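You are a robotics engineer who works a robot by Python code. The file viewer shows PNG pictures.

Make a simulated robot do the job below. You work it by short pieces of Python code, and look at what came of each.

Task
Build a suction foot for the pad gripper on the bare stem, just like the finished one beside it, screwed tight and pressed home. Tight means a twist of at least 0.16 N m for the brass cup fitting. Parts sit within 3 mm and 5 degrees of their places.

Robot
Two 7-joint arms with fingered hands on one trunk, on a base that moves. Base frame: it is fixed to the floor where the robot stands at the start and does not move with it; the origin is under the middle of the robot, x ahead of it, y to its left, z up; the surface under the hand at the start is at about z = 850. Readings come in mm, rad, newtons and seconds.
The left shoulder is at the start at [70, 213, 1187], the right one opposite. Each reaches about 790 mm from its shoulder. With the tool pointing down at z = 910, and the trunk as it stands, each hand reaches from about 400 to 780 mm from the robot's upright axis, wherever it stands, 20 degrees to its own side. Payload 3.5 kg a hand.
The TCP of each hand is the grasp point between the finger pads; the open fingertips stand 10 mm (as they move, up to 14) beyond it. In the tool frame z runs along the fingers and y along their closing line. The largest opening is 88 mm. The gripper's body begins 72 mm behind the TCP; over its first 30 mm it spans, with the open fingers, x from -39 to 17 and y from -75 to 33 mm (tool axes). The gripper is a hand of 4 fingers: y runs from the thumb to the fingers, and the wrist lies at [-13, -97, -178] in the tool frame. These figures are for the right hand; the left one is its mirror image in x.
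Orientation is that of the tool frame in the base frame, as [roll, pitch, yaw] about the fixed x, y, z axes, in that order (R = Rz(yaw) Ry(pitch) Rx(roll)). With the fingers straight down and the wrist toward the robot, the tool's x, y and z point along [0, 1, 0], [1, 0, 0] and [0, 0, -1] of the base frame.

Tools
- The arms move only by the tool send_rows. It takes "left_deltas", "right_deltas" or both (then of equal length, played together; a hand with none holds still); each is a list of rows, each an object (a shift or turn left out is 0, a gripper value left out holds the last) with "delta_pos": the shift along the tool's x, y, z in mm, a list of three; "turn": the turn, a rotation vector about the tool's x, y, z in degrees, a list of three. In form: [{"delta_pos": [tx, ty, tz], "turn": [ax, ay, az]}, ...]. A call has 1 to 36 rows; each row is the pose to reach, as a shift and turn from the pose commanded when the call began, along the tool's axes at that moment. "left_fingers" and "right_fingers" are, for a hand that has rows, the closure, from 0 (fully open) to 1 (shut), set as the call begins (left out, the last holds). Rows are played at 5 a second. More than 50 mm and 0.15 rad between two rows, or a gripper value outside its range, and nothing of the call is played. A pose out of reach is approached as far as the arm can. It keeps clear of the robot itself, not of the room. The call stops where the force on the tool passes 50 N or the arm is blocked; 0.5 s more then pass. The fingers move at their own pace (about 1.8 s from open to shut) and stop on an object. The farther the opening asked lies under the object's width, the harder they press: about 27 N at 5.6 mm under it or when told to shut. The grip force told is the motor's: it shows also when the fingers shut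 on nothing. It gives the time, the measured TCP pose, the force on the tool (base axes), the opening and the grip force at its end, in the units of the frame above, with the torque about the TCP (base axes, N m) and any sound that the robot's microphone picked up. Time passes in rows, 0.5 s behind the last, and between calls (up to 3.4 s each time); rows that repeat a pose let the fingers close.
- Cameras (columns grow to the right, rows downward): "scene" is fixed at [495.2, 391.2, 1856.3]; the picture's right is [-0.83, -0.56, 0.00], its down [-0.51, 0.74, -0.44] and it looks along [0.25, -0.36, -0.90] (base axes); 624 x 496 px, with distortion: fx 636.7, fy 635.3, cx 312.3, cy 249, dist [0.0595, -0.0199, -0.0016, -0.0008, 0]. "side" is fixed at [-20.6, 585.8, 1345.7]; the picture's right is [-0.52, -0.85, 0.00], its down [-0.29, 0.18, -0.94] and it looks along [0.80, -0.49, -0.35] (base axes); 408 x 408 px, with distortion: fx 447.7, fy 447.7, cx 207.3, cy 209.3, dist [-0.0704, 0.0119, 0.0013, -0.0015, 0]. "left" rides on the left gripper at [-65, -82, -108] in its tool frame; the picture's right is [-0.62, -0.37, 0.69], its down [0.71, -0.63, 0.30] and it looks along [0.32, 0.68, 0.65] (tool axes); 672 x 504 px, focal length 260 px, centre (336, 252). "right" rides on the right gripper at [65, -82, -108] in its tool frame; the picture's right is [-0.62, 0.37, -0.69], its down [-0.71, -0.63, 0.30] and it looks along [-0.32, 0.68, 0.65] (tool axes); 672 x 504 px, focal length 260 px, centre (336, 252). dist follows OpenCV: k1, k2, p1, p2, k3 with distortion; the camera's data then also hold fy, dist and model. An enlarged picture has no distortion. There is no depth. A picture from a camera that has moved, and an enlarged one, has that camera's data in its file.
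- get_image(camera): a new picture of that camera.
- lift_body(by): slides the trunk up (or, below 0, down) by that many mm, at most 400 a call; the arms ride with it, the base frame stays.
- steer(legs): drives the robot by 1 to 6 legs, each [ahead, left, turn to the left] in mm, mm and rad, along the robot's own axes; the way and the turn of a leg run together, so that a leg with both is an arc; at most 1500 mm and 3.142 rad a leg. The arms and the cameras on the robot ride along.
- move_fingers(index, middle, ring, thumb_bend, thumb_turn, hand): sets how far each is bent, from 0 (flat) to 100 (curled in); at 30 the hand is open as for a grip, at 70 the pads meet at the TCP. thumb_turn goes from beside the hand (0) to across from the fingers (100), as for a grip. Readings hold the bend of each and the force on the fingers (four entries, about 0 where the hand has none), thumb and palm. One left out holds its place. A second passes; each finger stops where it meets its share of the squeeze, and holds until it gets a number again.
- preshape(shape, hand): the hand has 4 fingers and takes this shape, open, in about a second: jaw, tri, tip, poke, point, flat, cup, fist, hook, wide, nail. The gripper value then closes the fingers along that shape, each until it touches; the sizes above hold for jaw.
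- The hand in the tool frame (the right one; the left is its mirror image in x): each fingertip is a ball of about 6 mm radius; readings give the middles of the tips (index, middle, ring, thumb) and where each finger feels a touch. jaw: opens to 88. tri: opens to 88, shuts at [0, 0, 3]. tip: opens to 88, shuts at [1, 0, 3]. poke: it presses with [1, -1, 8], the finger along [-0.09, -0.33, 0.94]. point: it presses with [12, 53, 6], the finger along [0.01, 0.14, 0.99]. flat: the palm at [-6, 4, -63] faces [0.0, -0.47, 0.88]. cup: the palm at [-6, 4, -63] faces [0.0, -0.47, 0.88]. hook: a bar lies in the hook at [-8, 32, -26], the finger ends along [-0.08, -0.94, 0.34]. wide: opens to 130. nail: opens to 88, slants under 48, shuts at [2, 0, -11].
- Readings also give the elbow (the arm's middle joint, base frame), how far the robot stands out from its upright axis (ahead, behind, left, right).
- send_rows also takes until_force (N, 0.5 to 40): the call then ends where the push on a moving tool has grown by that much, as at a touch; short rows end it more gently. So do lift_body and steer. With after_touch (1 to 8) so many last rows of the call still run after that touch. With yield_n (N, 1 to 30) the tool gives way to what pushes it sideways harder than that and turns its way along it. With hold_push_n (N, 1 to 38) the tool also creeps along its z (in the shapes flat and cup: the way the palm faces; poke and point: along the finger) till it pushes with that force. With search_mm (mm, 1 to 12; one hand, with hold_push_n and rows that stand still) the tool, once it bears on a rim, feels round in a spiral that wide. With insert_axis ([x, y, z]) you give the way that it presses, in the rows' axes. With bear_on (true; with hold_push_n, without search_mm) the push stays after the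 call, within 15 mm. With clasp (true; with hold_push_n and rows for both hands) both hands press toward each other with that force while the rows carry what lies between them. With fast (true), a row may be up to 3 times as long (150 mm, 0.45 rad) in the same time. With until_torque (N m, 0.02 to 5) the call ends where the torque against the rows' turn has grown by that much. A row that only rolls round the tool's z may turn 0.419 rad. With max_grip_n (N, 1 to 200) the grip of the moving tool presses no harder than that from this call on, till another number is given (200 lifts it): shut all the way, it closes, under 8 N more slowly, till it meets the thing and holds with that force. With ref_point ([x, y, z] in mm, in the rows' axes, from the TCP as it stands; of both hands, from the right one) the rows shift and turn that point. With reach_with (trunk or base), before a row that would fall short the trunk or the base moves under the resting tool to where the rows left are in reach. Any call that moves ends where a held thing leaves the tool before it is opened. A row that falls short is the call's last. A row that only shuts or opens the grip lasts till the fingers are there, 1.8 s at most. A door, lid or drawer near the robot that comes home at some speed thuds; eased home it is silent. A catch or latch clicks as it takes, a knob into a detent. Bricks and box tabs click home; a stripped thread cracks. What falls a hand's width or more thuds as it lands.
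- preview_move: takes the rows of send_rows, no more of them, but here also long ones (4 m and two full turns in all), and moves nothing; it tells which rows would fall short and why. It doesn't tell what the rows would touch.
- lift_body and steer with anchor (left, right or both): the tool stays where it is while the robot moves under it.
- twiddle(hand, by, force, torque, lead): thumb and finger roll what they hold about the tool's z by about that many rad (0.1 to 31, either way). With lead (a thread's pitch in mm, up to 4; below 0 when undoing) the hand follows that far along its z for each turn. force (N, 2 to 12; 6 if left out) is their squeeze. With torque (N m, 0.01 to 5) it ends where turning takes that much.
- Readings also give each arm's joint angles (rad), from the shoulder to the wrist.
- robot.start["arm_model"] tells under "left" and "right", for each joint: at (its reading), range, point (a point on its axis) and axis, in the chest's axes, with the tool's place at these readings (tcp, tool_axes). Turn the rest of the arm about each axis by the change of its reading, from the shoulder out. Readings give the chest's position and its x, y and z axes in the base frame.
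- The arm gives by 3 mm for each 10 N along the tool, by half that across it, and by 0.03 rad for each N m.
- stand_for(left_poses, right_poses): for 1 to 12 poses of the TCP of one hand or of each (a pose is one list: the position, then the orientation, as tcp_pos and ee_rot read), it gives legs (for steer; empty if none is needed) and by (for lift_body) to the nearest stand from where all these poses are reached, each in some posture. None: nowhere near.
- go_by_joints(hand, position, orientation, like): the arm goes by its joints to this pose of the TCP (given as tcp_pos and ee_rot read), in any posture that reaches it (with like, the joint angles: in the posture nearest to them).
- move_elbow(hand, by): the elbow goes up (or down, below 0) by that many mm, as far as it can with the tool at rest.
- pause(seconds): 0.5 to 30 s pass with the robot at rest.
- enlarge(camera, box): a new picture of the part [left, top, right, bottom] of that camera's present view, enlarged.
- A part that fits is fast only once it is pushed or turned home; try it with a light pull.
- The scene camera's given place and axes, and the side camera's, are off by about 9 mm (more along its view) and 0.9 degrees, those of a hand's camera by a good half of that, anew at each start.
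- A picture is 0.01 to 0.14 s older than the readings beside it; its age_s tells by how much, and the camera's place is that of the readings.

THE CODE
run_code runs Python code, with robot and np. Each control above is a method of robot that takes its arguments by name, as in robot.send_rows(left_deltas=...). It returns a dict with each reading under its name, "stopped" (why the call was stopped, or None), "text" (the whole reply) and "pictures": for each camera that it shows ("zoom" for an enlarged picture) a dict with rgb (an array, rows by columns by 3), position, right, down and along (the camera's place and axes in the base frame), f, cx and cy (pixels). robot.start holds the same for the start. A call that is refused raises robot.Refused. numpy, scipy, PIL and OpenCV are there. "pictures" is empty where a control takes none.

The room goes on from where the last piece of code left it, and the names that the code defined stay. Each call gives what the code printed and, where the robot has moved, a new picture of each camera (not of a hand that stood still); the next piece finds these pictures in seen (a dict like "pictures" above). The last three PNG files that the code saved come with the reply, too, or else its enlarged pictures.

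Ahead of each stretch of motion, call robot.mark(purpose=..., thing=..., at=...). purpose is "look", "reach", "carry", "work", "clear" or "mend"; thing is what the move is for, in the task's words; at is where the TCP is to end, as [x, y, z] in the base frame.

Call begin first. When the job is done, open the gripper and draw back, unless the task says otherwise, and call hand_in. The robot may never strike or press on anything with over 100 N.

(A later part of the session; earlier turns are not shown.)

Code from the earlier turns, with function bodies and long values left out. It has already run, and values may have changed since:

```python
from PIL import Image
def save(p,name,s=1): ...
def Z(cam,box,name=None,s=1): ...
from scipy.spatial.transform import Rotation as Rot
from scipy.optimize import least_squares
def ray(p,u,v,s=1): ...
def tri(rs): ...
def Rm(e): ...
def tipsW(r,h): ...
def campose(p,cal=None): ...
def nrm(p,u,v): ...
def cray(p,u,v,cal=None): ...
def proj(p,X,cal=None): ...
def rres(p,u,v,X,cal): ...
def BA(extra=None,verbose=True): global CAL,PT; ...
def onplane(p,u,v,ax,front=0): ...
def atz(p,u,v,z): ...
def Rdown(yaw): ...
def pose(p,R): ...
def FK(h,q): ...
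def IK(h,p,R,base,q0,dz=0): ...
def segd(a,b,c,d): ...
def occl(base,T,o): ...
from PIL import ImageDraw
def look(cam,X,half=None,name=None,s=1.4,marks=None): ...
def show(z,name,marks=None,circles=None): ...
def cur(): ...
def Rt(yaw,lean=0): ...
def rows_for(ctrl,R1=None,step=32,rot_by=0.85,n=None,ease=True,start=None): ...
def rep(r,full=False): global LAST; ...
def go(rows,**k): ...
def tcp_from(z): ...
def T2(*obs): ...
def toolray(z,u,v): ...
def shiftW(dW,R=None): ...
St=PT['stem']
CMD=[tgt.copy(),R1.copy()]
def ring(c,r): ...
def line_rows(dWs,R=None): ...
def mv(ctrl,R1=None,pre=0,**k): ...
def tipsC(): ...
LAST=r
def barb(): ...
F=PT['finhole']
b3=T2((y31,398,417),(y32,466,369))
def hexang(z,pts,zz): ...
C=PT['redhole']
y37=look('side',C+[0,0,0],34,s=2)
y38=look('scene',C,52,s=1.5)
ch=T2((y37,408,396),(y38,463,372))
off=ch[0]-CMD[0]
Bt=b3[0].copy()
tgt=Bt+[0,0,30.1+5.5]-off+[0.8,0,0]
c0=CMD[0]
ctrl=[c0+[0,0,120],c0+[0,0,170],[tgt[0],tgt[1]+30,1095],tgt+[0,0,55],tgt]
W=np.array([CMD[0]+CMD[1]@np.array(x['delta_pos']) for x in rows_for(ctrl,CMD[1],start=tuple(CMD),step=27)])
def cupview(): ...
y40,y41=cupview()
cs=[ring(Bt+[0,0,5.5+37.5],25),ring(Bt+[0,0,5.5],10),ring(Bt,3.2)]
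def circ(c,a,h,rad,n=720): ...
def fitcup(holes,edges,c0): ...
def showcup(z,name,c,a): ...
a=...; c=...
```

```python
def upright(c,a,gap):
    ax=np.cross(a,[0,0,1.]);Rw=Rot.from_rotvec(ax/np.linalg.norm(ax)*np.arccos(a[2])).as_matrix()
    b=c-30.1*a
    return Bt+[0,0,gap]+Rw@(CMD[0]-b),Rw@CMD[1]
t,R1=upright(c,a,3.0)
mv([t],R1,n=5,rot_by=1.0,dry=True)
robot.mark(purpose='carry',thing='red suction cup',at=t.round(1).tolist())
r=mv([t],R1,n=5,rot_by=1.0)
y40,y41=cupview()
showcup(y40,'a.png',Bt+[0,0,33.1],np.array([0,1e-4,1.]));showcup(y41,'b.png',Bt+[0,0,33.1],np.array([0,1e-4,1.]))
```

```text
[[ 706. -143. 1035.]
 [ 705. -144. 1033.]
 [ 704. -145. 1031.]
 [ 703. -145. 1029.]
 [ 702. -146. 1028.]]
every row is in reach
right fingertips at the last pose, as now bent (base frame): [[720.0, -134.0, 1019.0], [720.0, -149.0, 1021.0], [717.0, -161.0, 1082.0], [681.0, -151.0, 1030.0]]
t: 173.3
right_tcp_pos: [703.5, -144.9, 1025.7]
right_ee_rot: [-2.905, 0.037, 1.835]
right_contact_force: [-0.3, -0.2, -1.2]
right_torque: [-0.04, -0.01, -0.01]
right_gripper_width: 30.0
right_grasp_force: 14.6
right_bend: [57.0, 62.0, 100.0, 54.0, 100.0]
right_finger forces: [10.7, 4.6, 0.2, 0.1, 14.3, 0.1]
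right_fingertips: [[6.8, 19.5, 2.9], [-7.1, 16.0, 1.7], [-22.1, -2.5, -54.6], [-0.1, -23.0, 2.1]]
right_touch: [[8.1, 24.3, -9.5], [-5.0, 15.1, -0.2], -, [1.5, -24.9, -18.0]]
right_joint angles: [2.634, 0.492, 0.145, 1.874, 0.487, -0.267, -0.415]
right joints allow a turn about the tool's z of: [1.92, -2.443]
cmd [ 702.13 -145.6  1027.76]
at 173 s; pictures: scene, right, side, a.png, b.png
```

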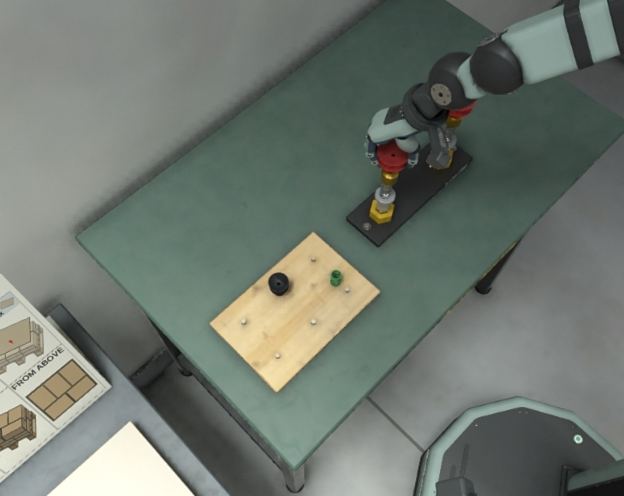

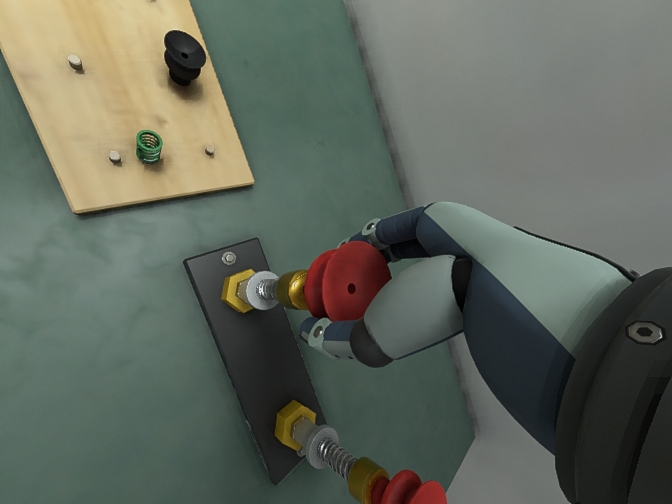

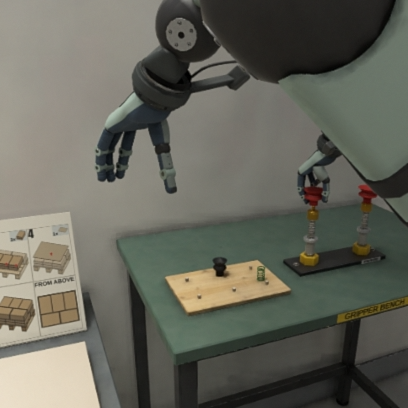

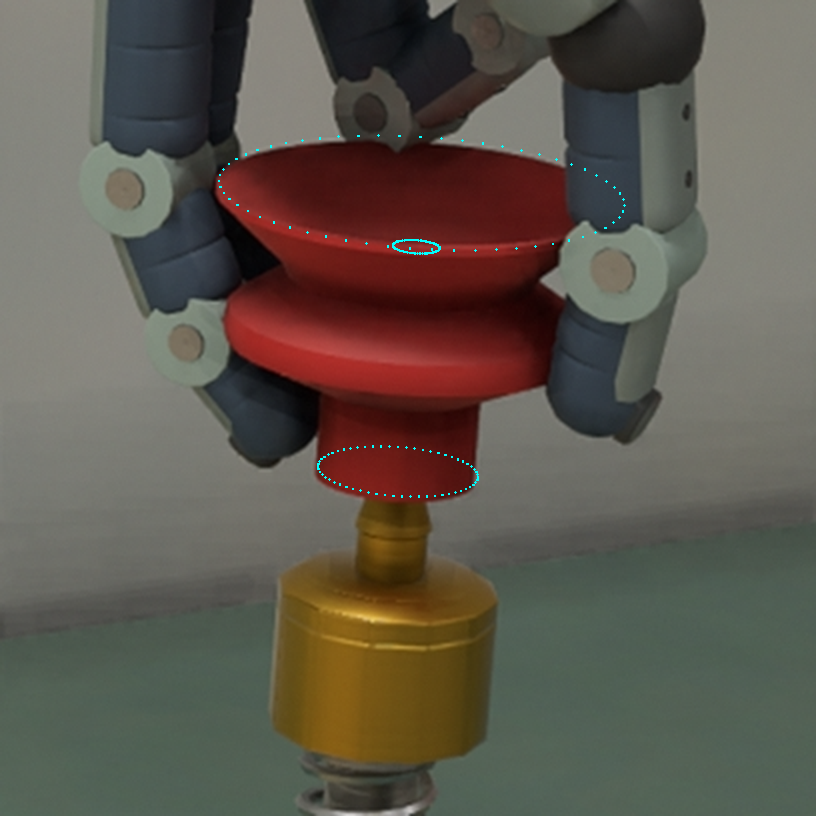

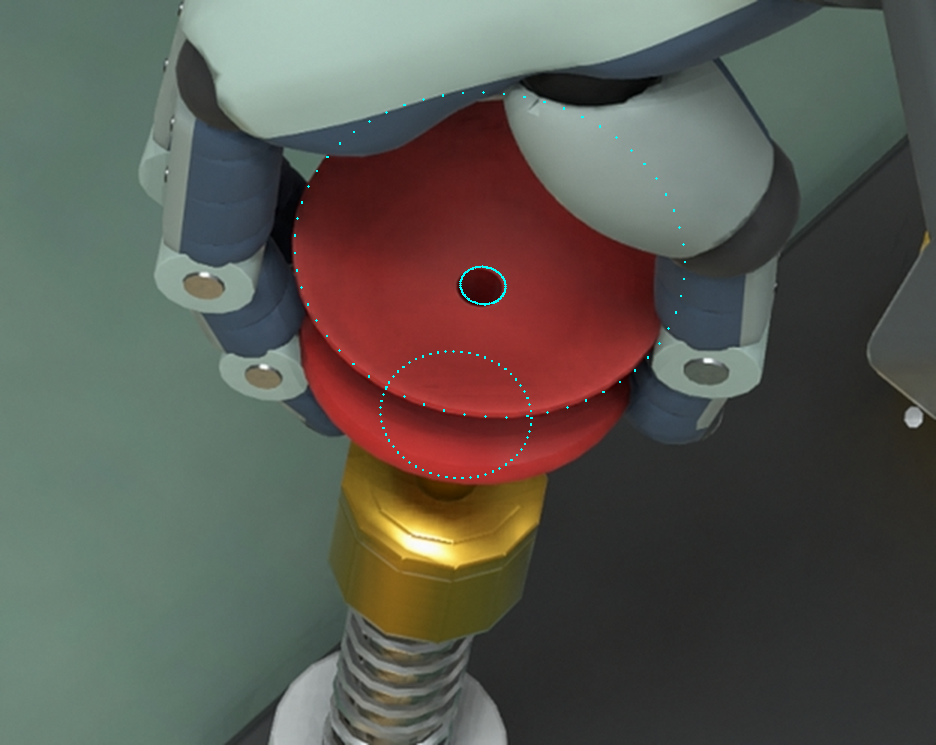

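```python
robot.mark(purpose='carry',thing='red suction cup',at=(CMD[0]+[0,0,-13]).round(1).tolist())
r=go(line_rows([[0,0,-z] for z in np.arange(1.5,16.6,1.5)],CMD[1]),until_force=6)
y40,y41=cupview()
showcup(y40,'a.png',Bt+[0,0,19.2],np.array([0,1e-4,1.]));showcup(y41,'b.png',Bt+[0,0,19.2],np.array([0,1e-4,1.]))
```

```text
t: 176.2
right_tcp_pos: [704.2, -145.5, 1013.4]
right_ee_rot: [-2.907, 0.039, 1.835]
right_contact_force: [-0.4, 0.1, 1.5]
right_torque: [0.0, -0.04, -0.03]
right_gripper_width: 30.0
right_grasp_force: 14.0
right_bend: [57.0, 62.0, 100.0, 54.0, 100.0]
right_finger forces: [10.7, 4.7, 0.6, 0.0, 14.6, 0.0]
right_fingertips: [[6.8, 19.5, 2.9], [-7.1, 16.0, 1.7], [-22.1, -2.5, -54.6], [-0.1, -23.0, 2.1]]
right_touch: [[7.8, 24.5, -11.4], [-4.8, 13.5, 3.2], [-19.9, 12.6, -25.7], [1.3, -24.9, -18.4]]
right_joint angles: [2.602, 0.497, 0.141, 1.878, 0.471, -0.232, -0.414]
right joints allow a turn about the tool's z of: [1.92, -2.443]
heard: snap
stopped in row 11 (right hand): the force on the tool changed by as much as was asked; the commanded pose now lies on the row's line, as far along as the tool got
STOPPED stopped in row 11 (right hand): the force on the tool changed by as much as was asked; the commanded pose now lies on the row's line, as far along as the tool got
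at 176 s; pictures: scene, right, side, a.png, b.png
```

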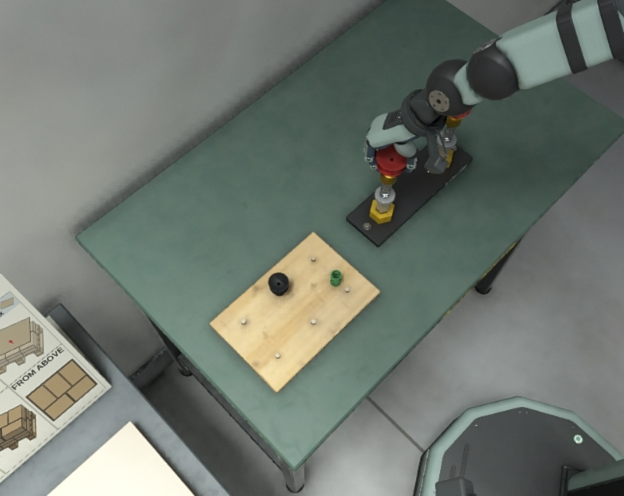

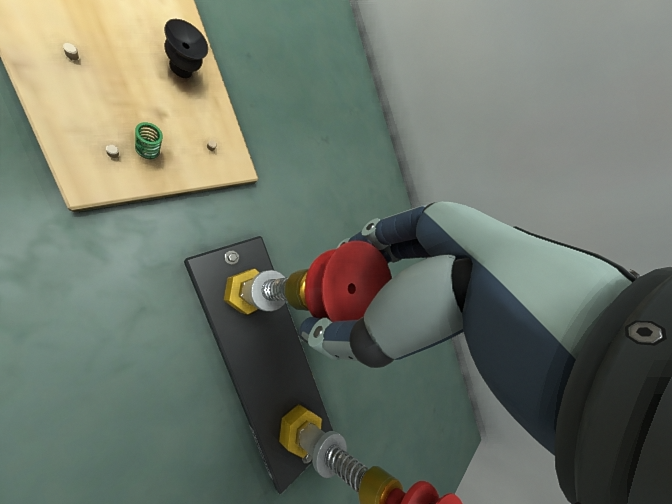

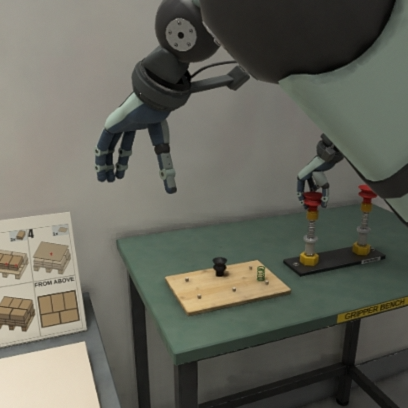

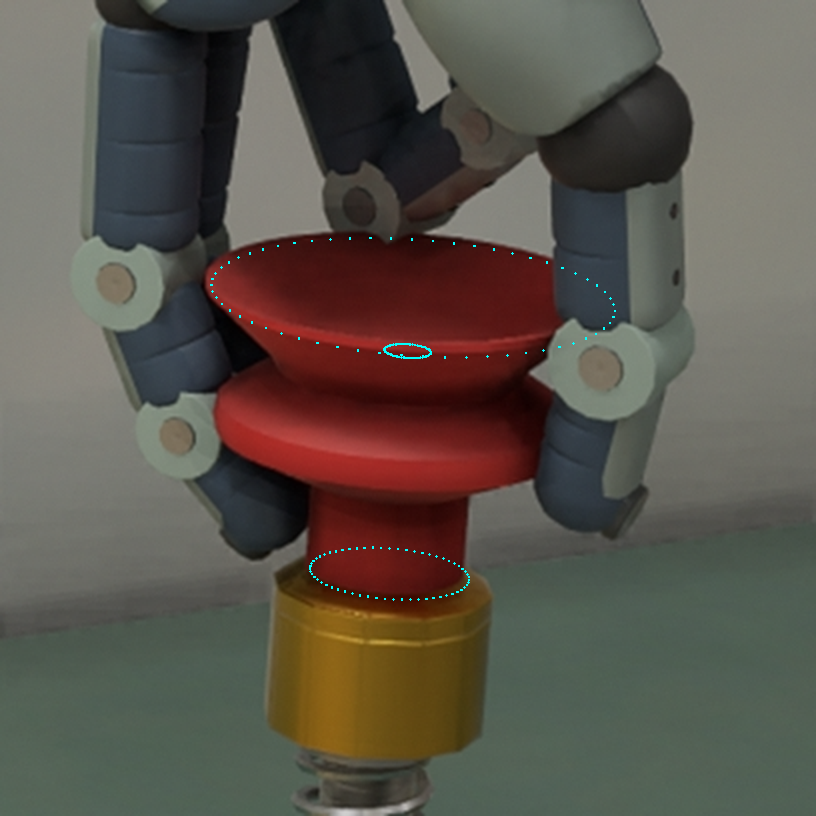

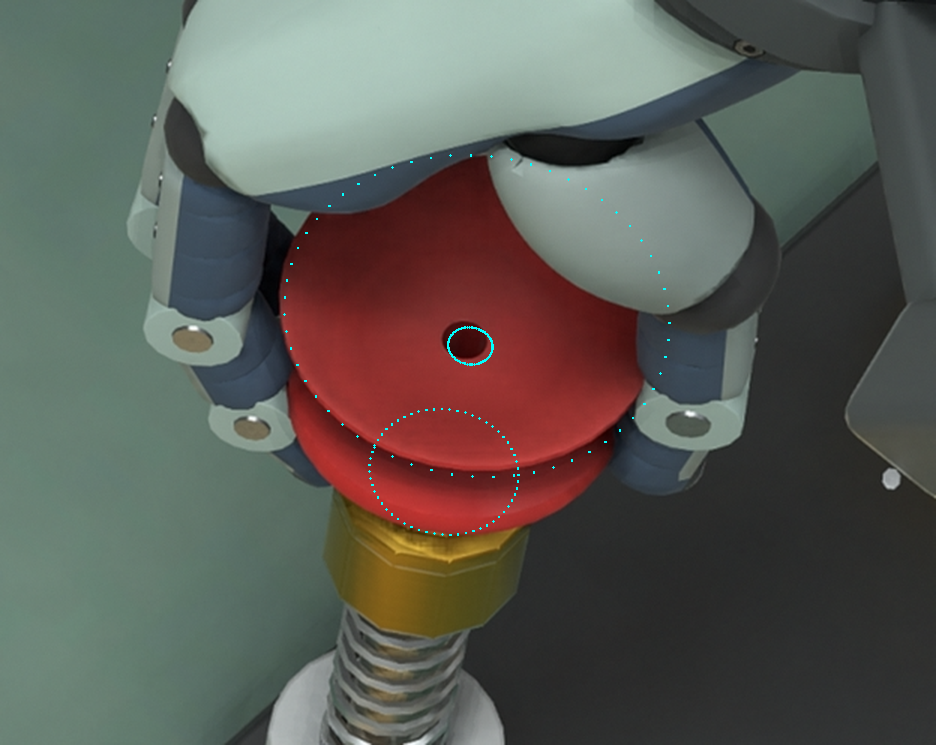

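```python
robot.mark(purpose='clear',thing='red suction cup',at=LAST['right_tcp_pos'])
r=go([{'delta_pos':[0,0,0]}],right_fingers=0.1)
assert r['right_gripper_width']>60 and r['stopped'] is None
p,R=cur();CMD[0]=p.copy();CMD[1]=R.copy()
end=np.array([610,-150,1150.])
robot.mark(purpose='clear',thing='red suction cup',at=end.tolist())
ctrl=[p+[0,0,70],p+[0,0,125],end]
W=np.array([CMD[0]+CMD[1]@np.array(x['delta_pos']) for x in rows_for(ctrl,CMD[1],start=tuple(CMD),step=22)]);print(W.round())
r=mv(ctrl,step=22,right_fingers=0.0)
A=np.array([St[0],St[1],960.]);Fm=np.array([F[0],F[1],960.])
f1=look('side',(A+Fm)/2,52,'a.png',s=2)
f2=look('scene',(A+Fm)/2,90,'b.png',s=1.5)
f3=look('side',Bt+[0,0,-5],22,s=2);showcup(f3,'c.png',Bt+[0,0,19.2],np.array([0,1e-4,1.]))
```

```text
t: 178.2
right_tcp_pos: [703.5, -145.7, 1013.0]
right_ee_rot: [-2.907, 0.037, 1.833]
right_contact_force: [0.2, -0.8, 0.5]
right_mean force: [0.06, -0.04, 0.94]
right_torque: [0.0, -0.03, -0.01]
right_gripper_width: 78.9
right_grasp_force: 0.0
right_bend: [34.0, 34.0, 95.0, 35.0, 98.0]
right_finger forces: [0.0, 0.0, 1.1, 0.0, 0.0, 0.0]
right_fingertips: [[6.6, 45.2, 3.9], [-6.9, 45.6, 3.9], [-20.9, -6.3, -47.2], [-0.8, -46.3, 1.0]]
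right_touch: [-, -, [-19.8, 8.7, -26.0], -]
right_joint angles: [2.606, 0.499, 0.14, 1.881, 0.471, -0.23, -0.415]
right joints allow a turn about the tool's z of: [1.92, -2.443]
[[ 703. -146. 1023.]
 [ 703. -146. 1042.]
 [ 702. -146. 1066.]
 [ 696. -146. 1093.]
 [ 682. -147. 1118.]
 [ 660. -148. 1135.]
 [ 638. -149. 1144.]
 [ 620. -150. 1148.]
 [ 610. -150. 1150.]]
t: 180.5
right_tcp_pos: [610.2, -150.4, 1148.3]
right_ee_rot: [-2.901, 0.041, 1.836]
right_contact_force: [0.1, -0.2, 0.0]
right_torque: [0.04, -0.03, 0.0]
right_gripper_width: 87.9
right_grasp_force: 0.0
right_bend: [30.0, 30.0, 95.0, 33.0, 97.0]
right_finger forces: [0.1, 0.1, 0.0, 0.0, 0.0, 0.1]
right_fingertips: [[7.3, 49.3, 2.0], [-7.6, 50.5, 2.9], [-21.2, -6.3, -45.6], [-0.4, -49.7, 1.3]]
right_joint angles: [2.965, 0.773, 0.581, 2.068, 1.157, -0.447, -0.485]
right joints allow a turn about the tool's z of: [1.745, -4.014]
cmd [ 610. -150. 1150.]
at 180 s; pictures: scene, right, side, a.png, b.png, c.png
```

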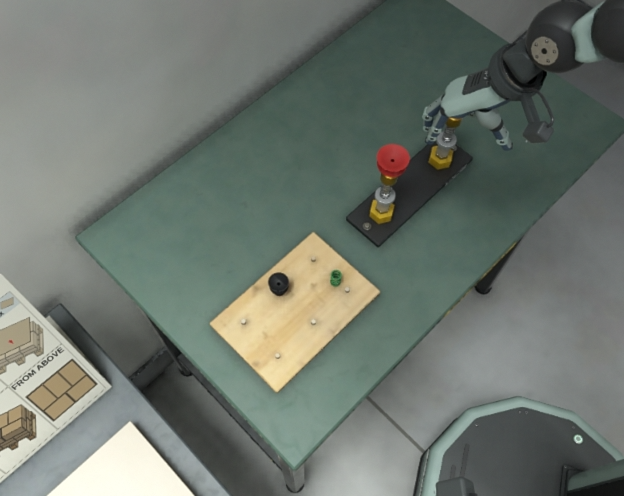

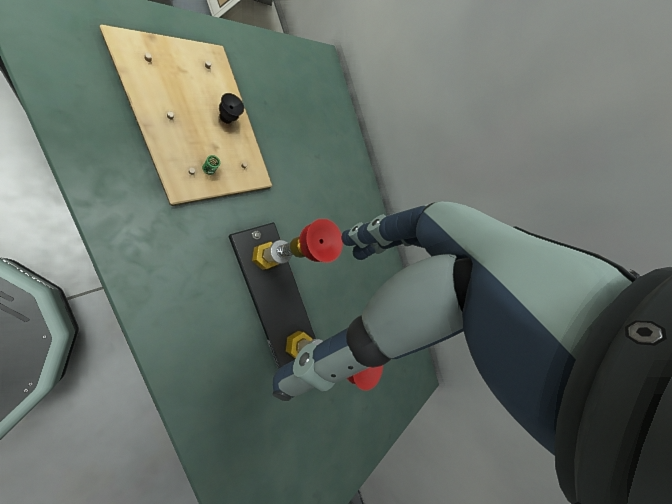

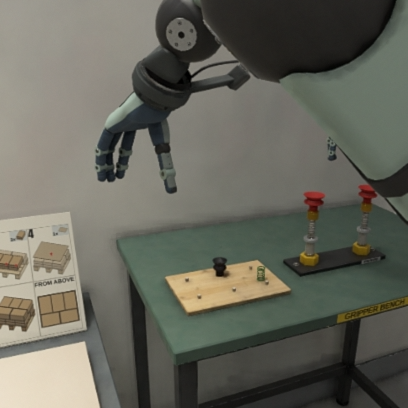

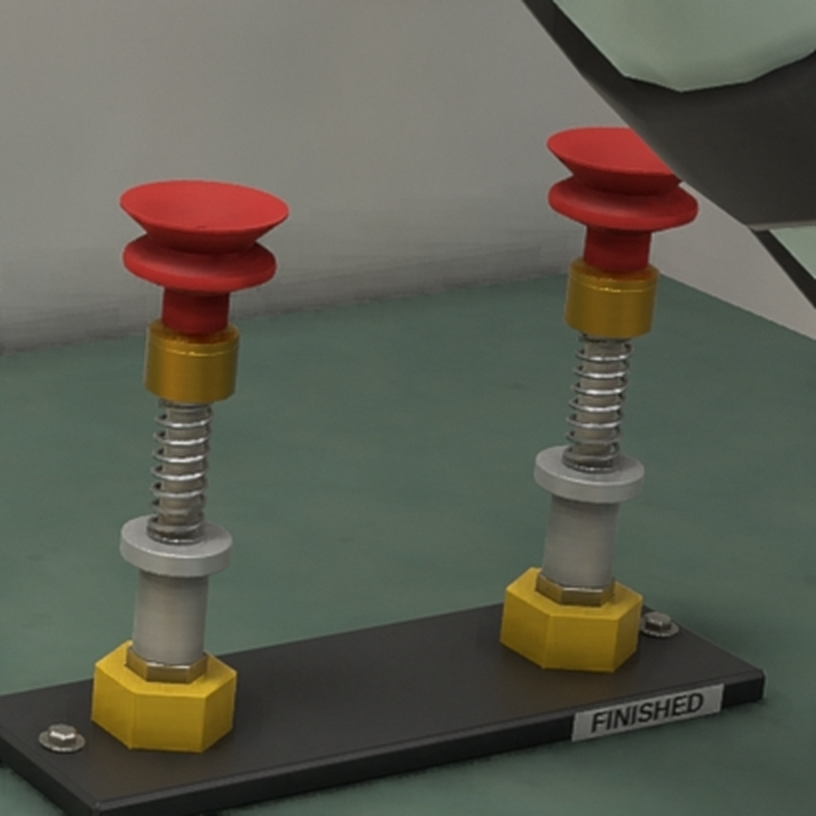

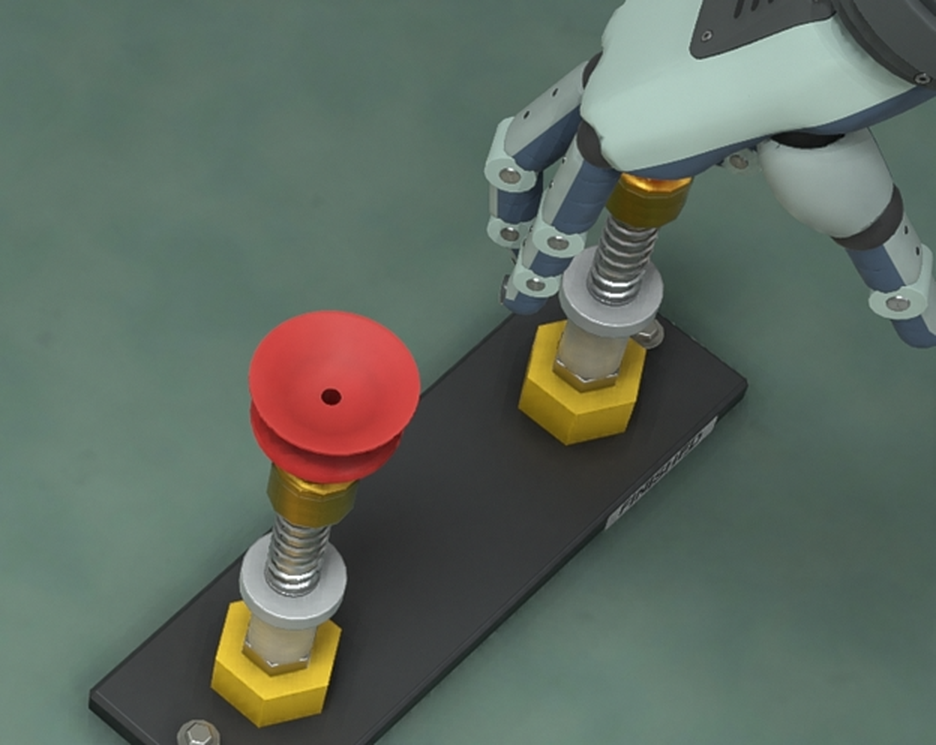

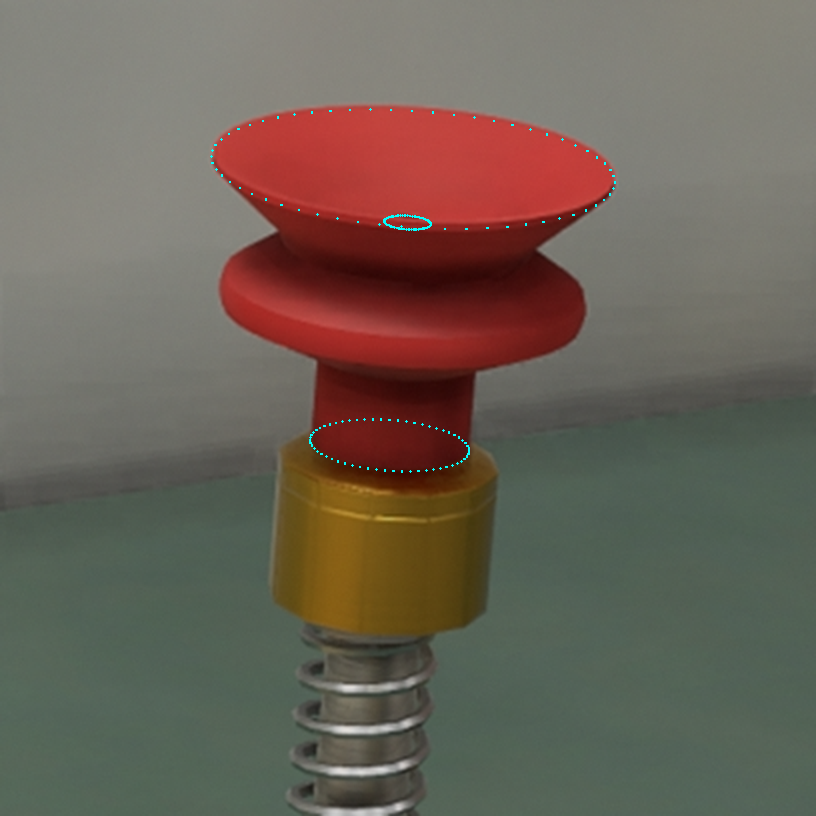

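```python
F=PT['finhole']
g1=look('side',[Bt[0],Bt[1],985],30,s=2);g2=look('side',[F[0],F[1],985],30,s=2)
for g,X,n in((g1,Bt,'a.png'),(g2,F,'b.png')):
    show(g,n,circles=[ring([X[0],X[1],z],rad) for z,rad in((1036,25),(998.8,10),(977.8,13.7),(927.3,17))])
print('new hole',T2((f2,331,397),(f3,408,221))[0],'finished hole',F)
```

```text
new hole [ 704.82 -142.2  1029.32] finished hole [ 676.98 -299.63 1028.47]
at 180 s; pictures: a.png, b.png
```

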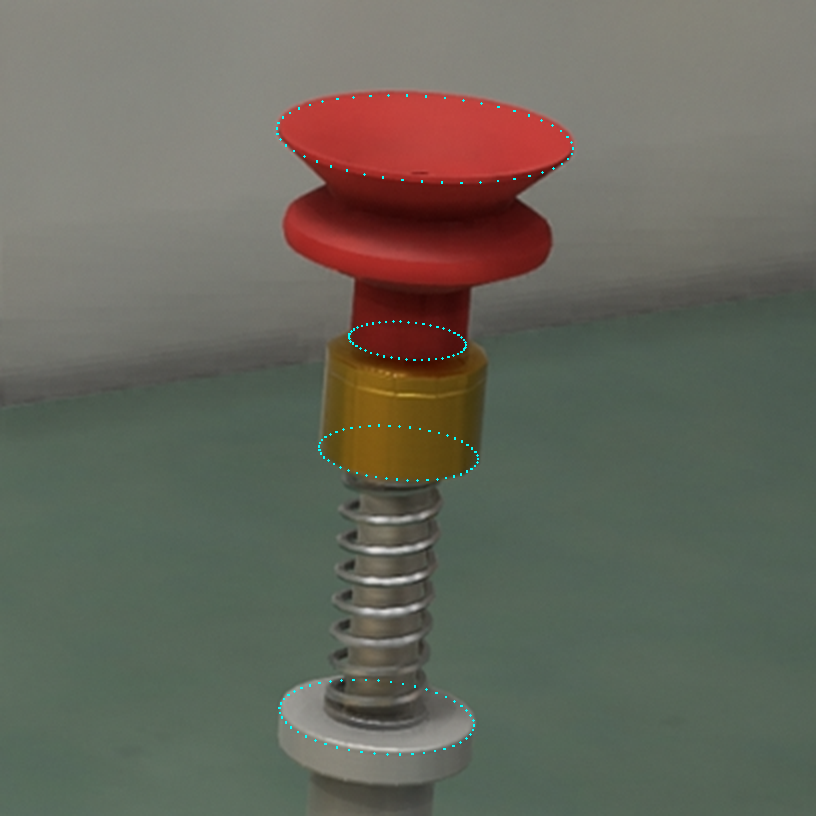

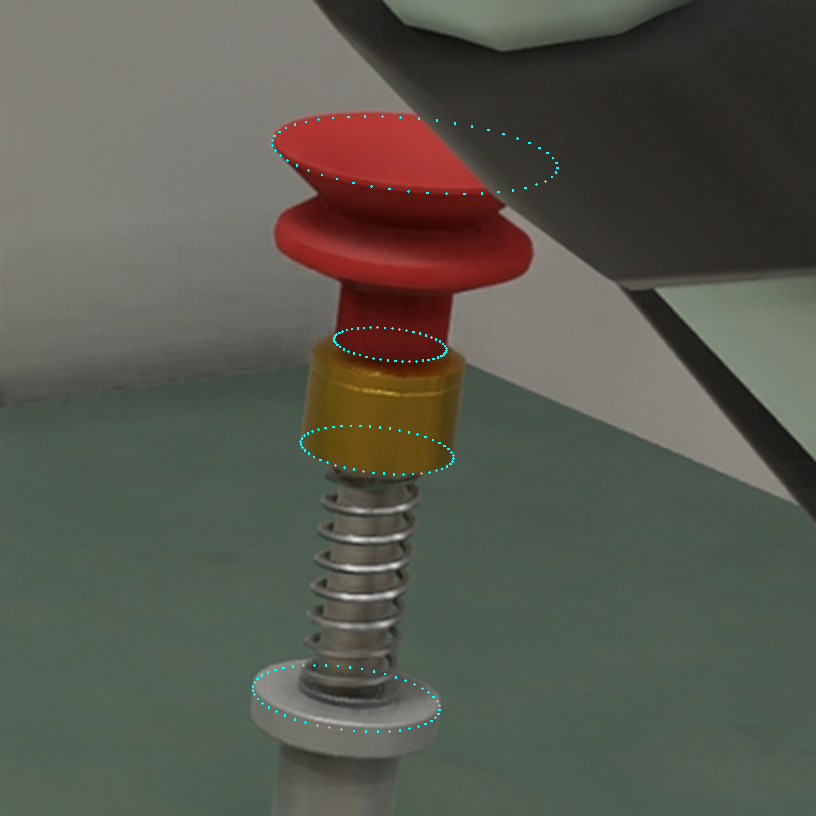

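Request:
hand_in()

```text
Handed in.
```

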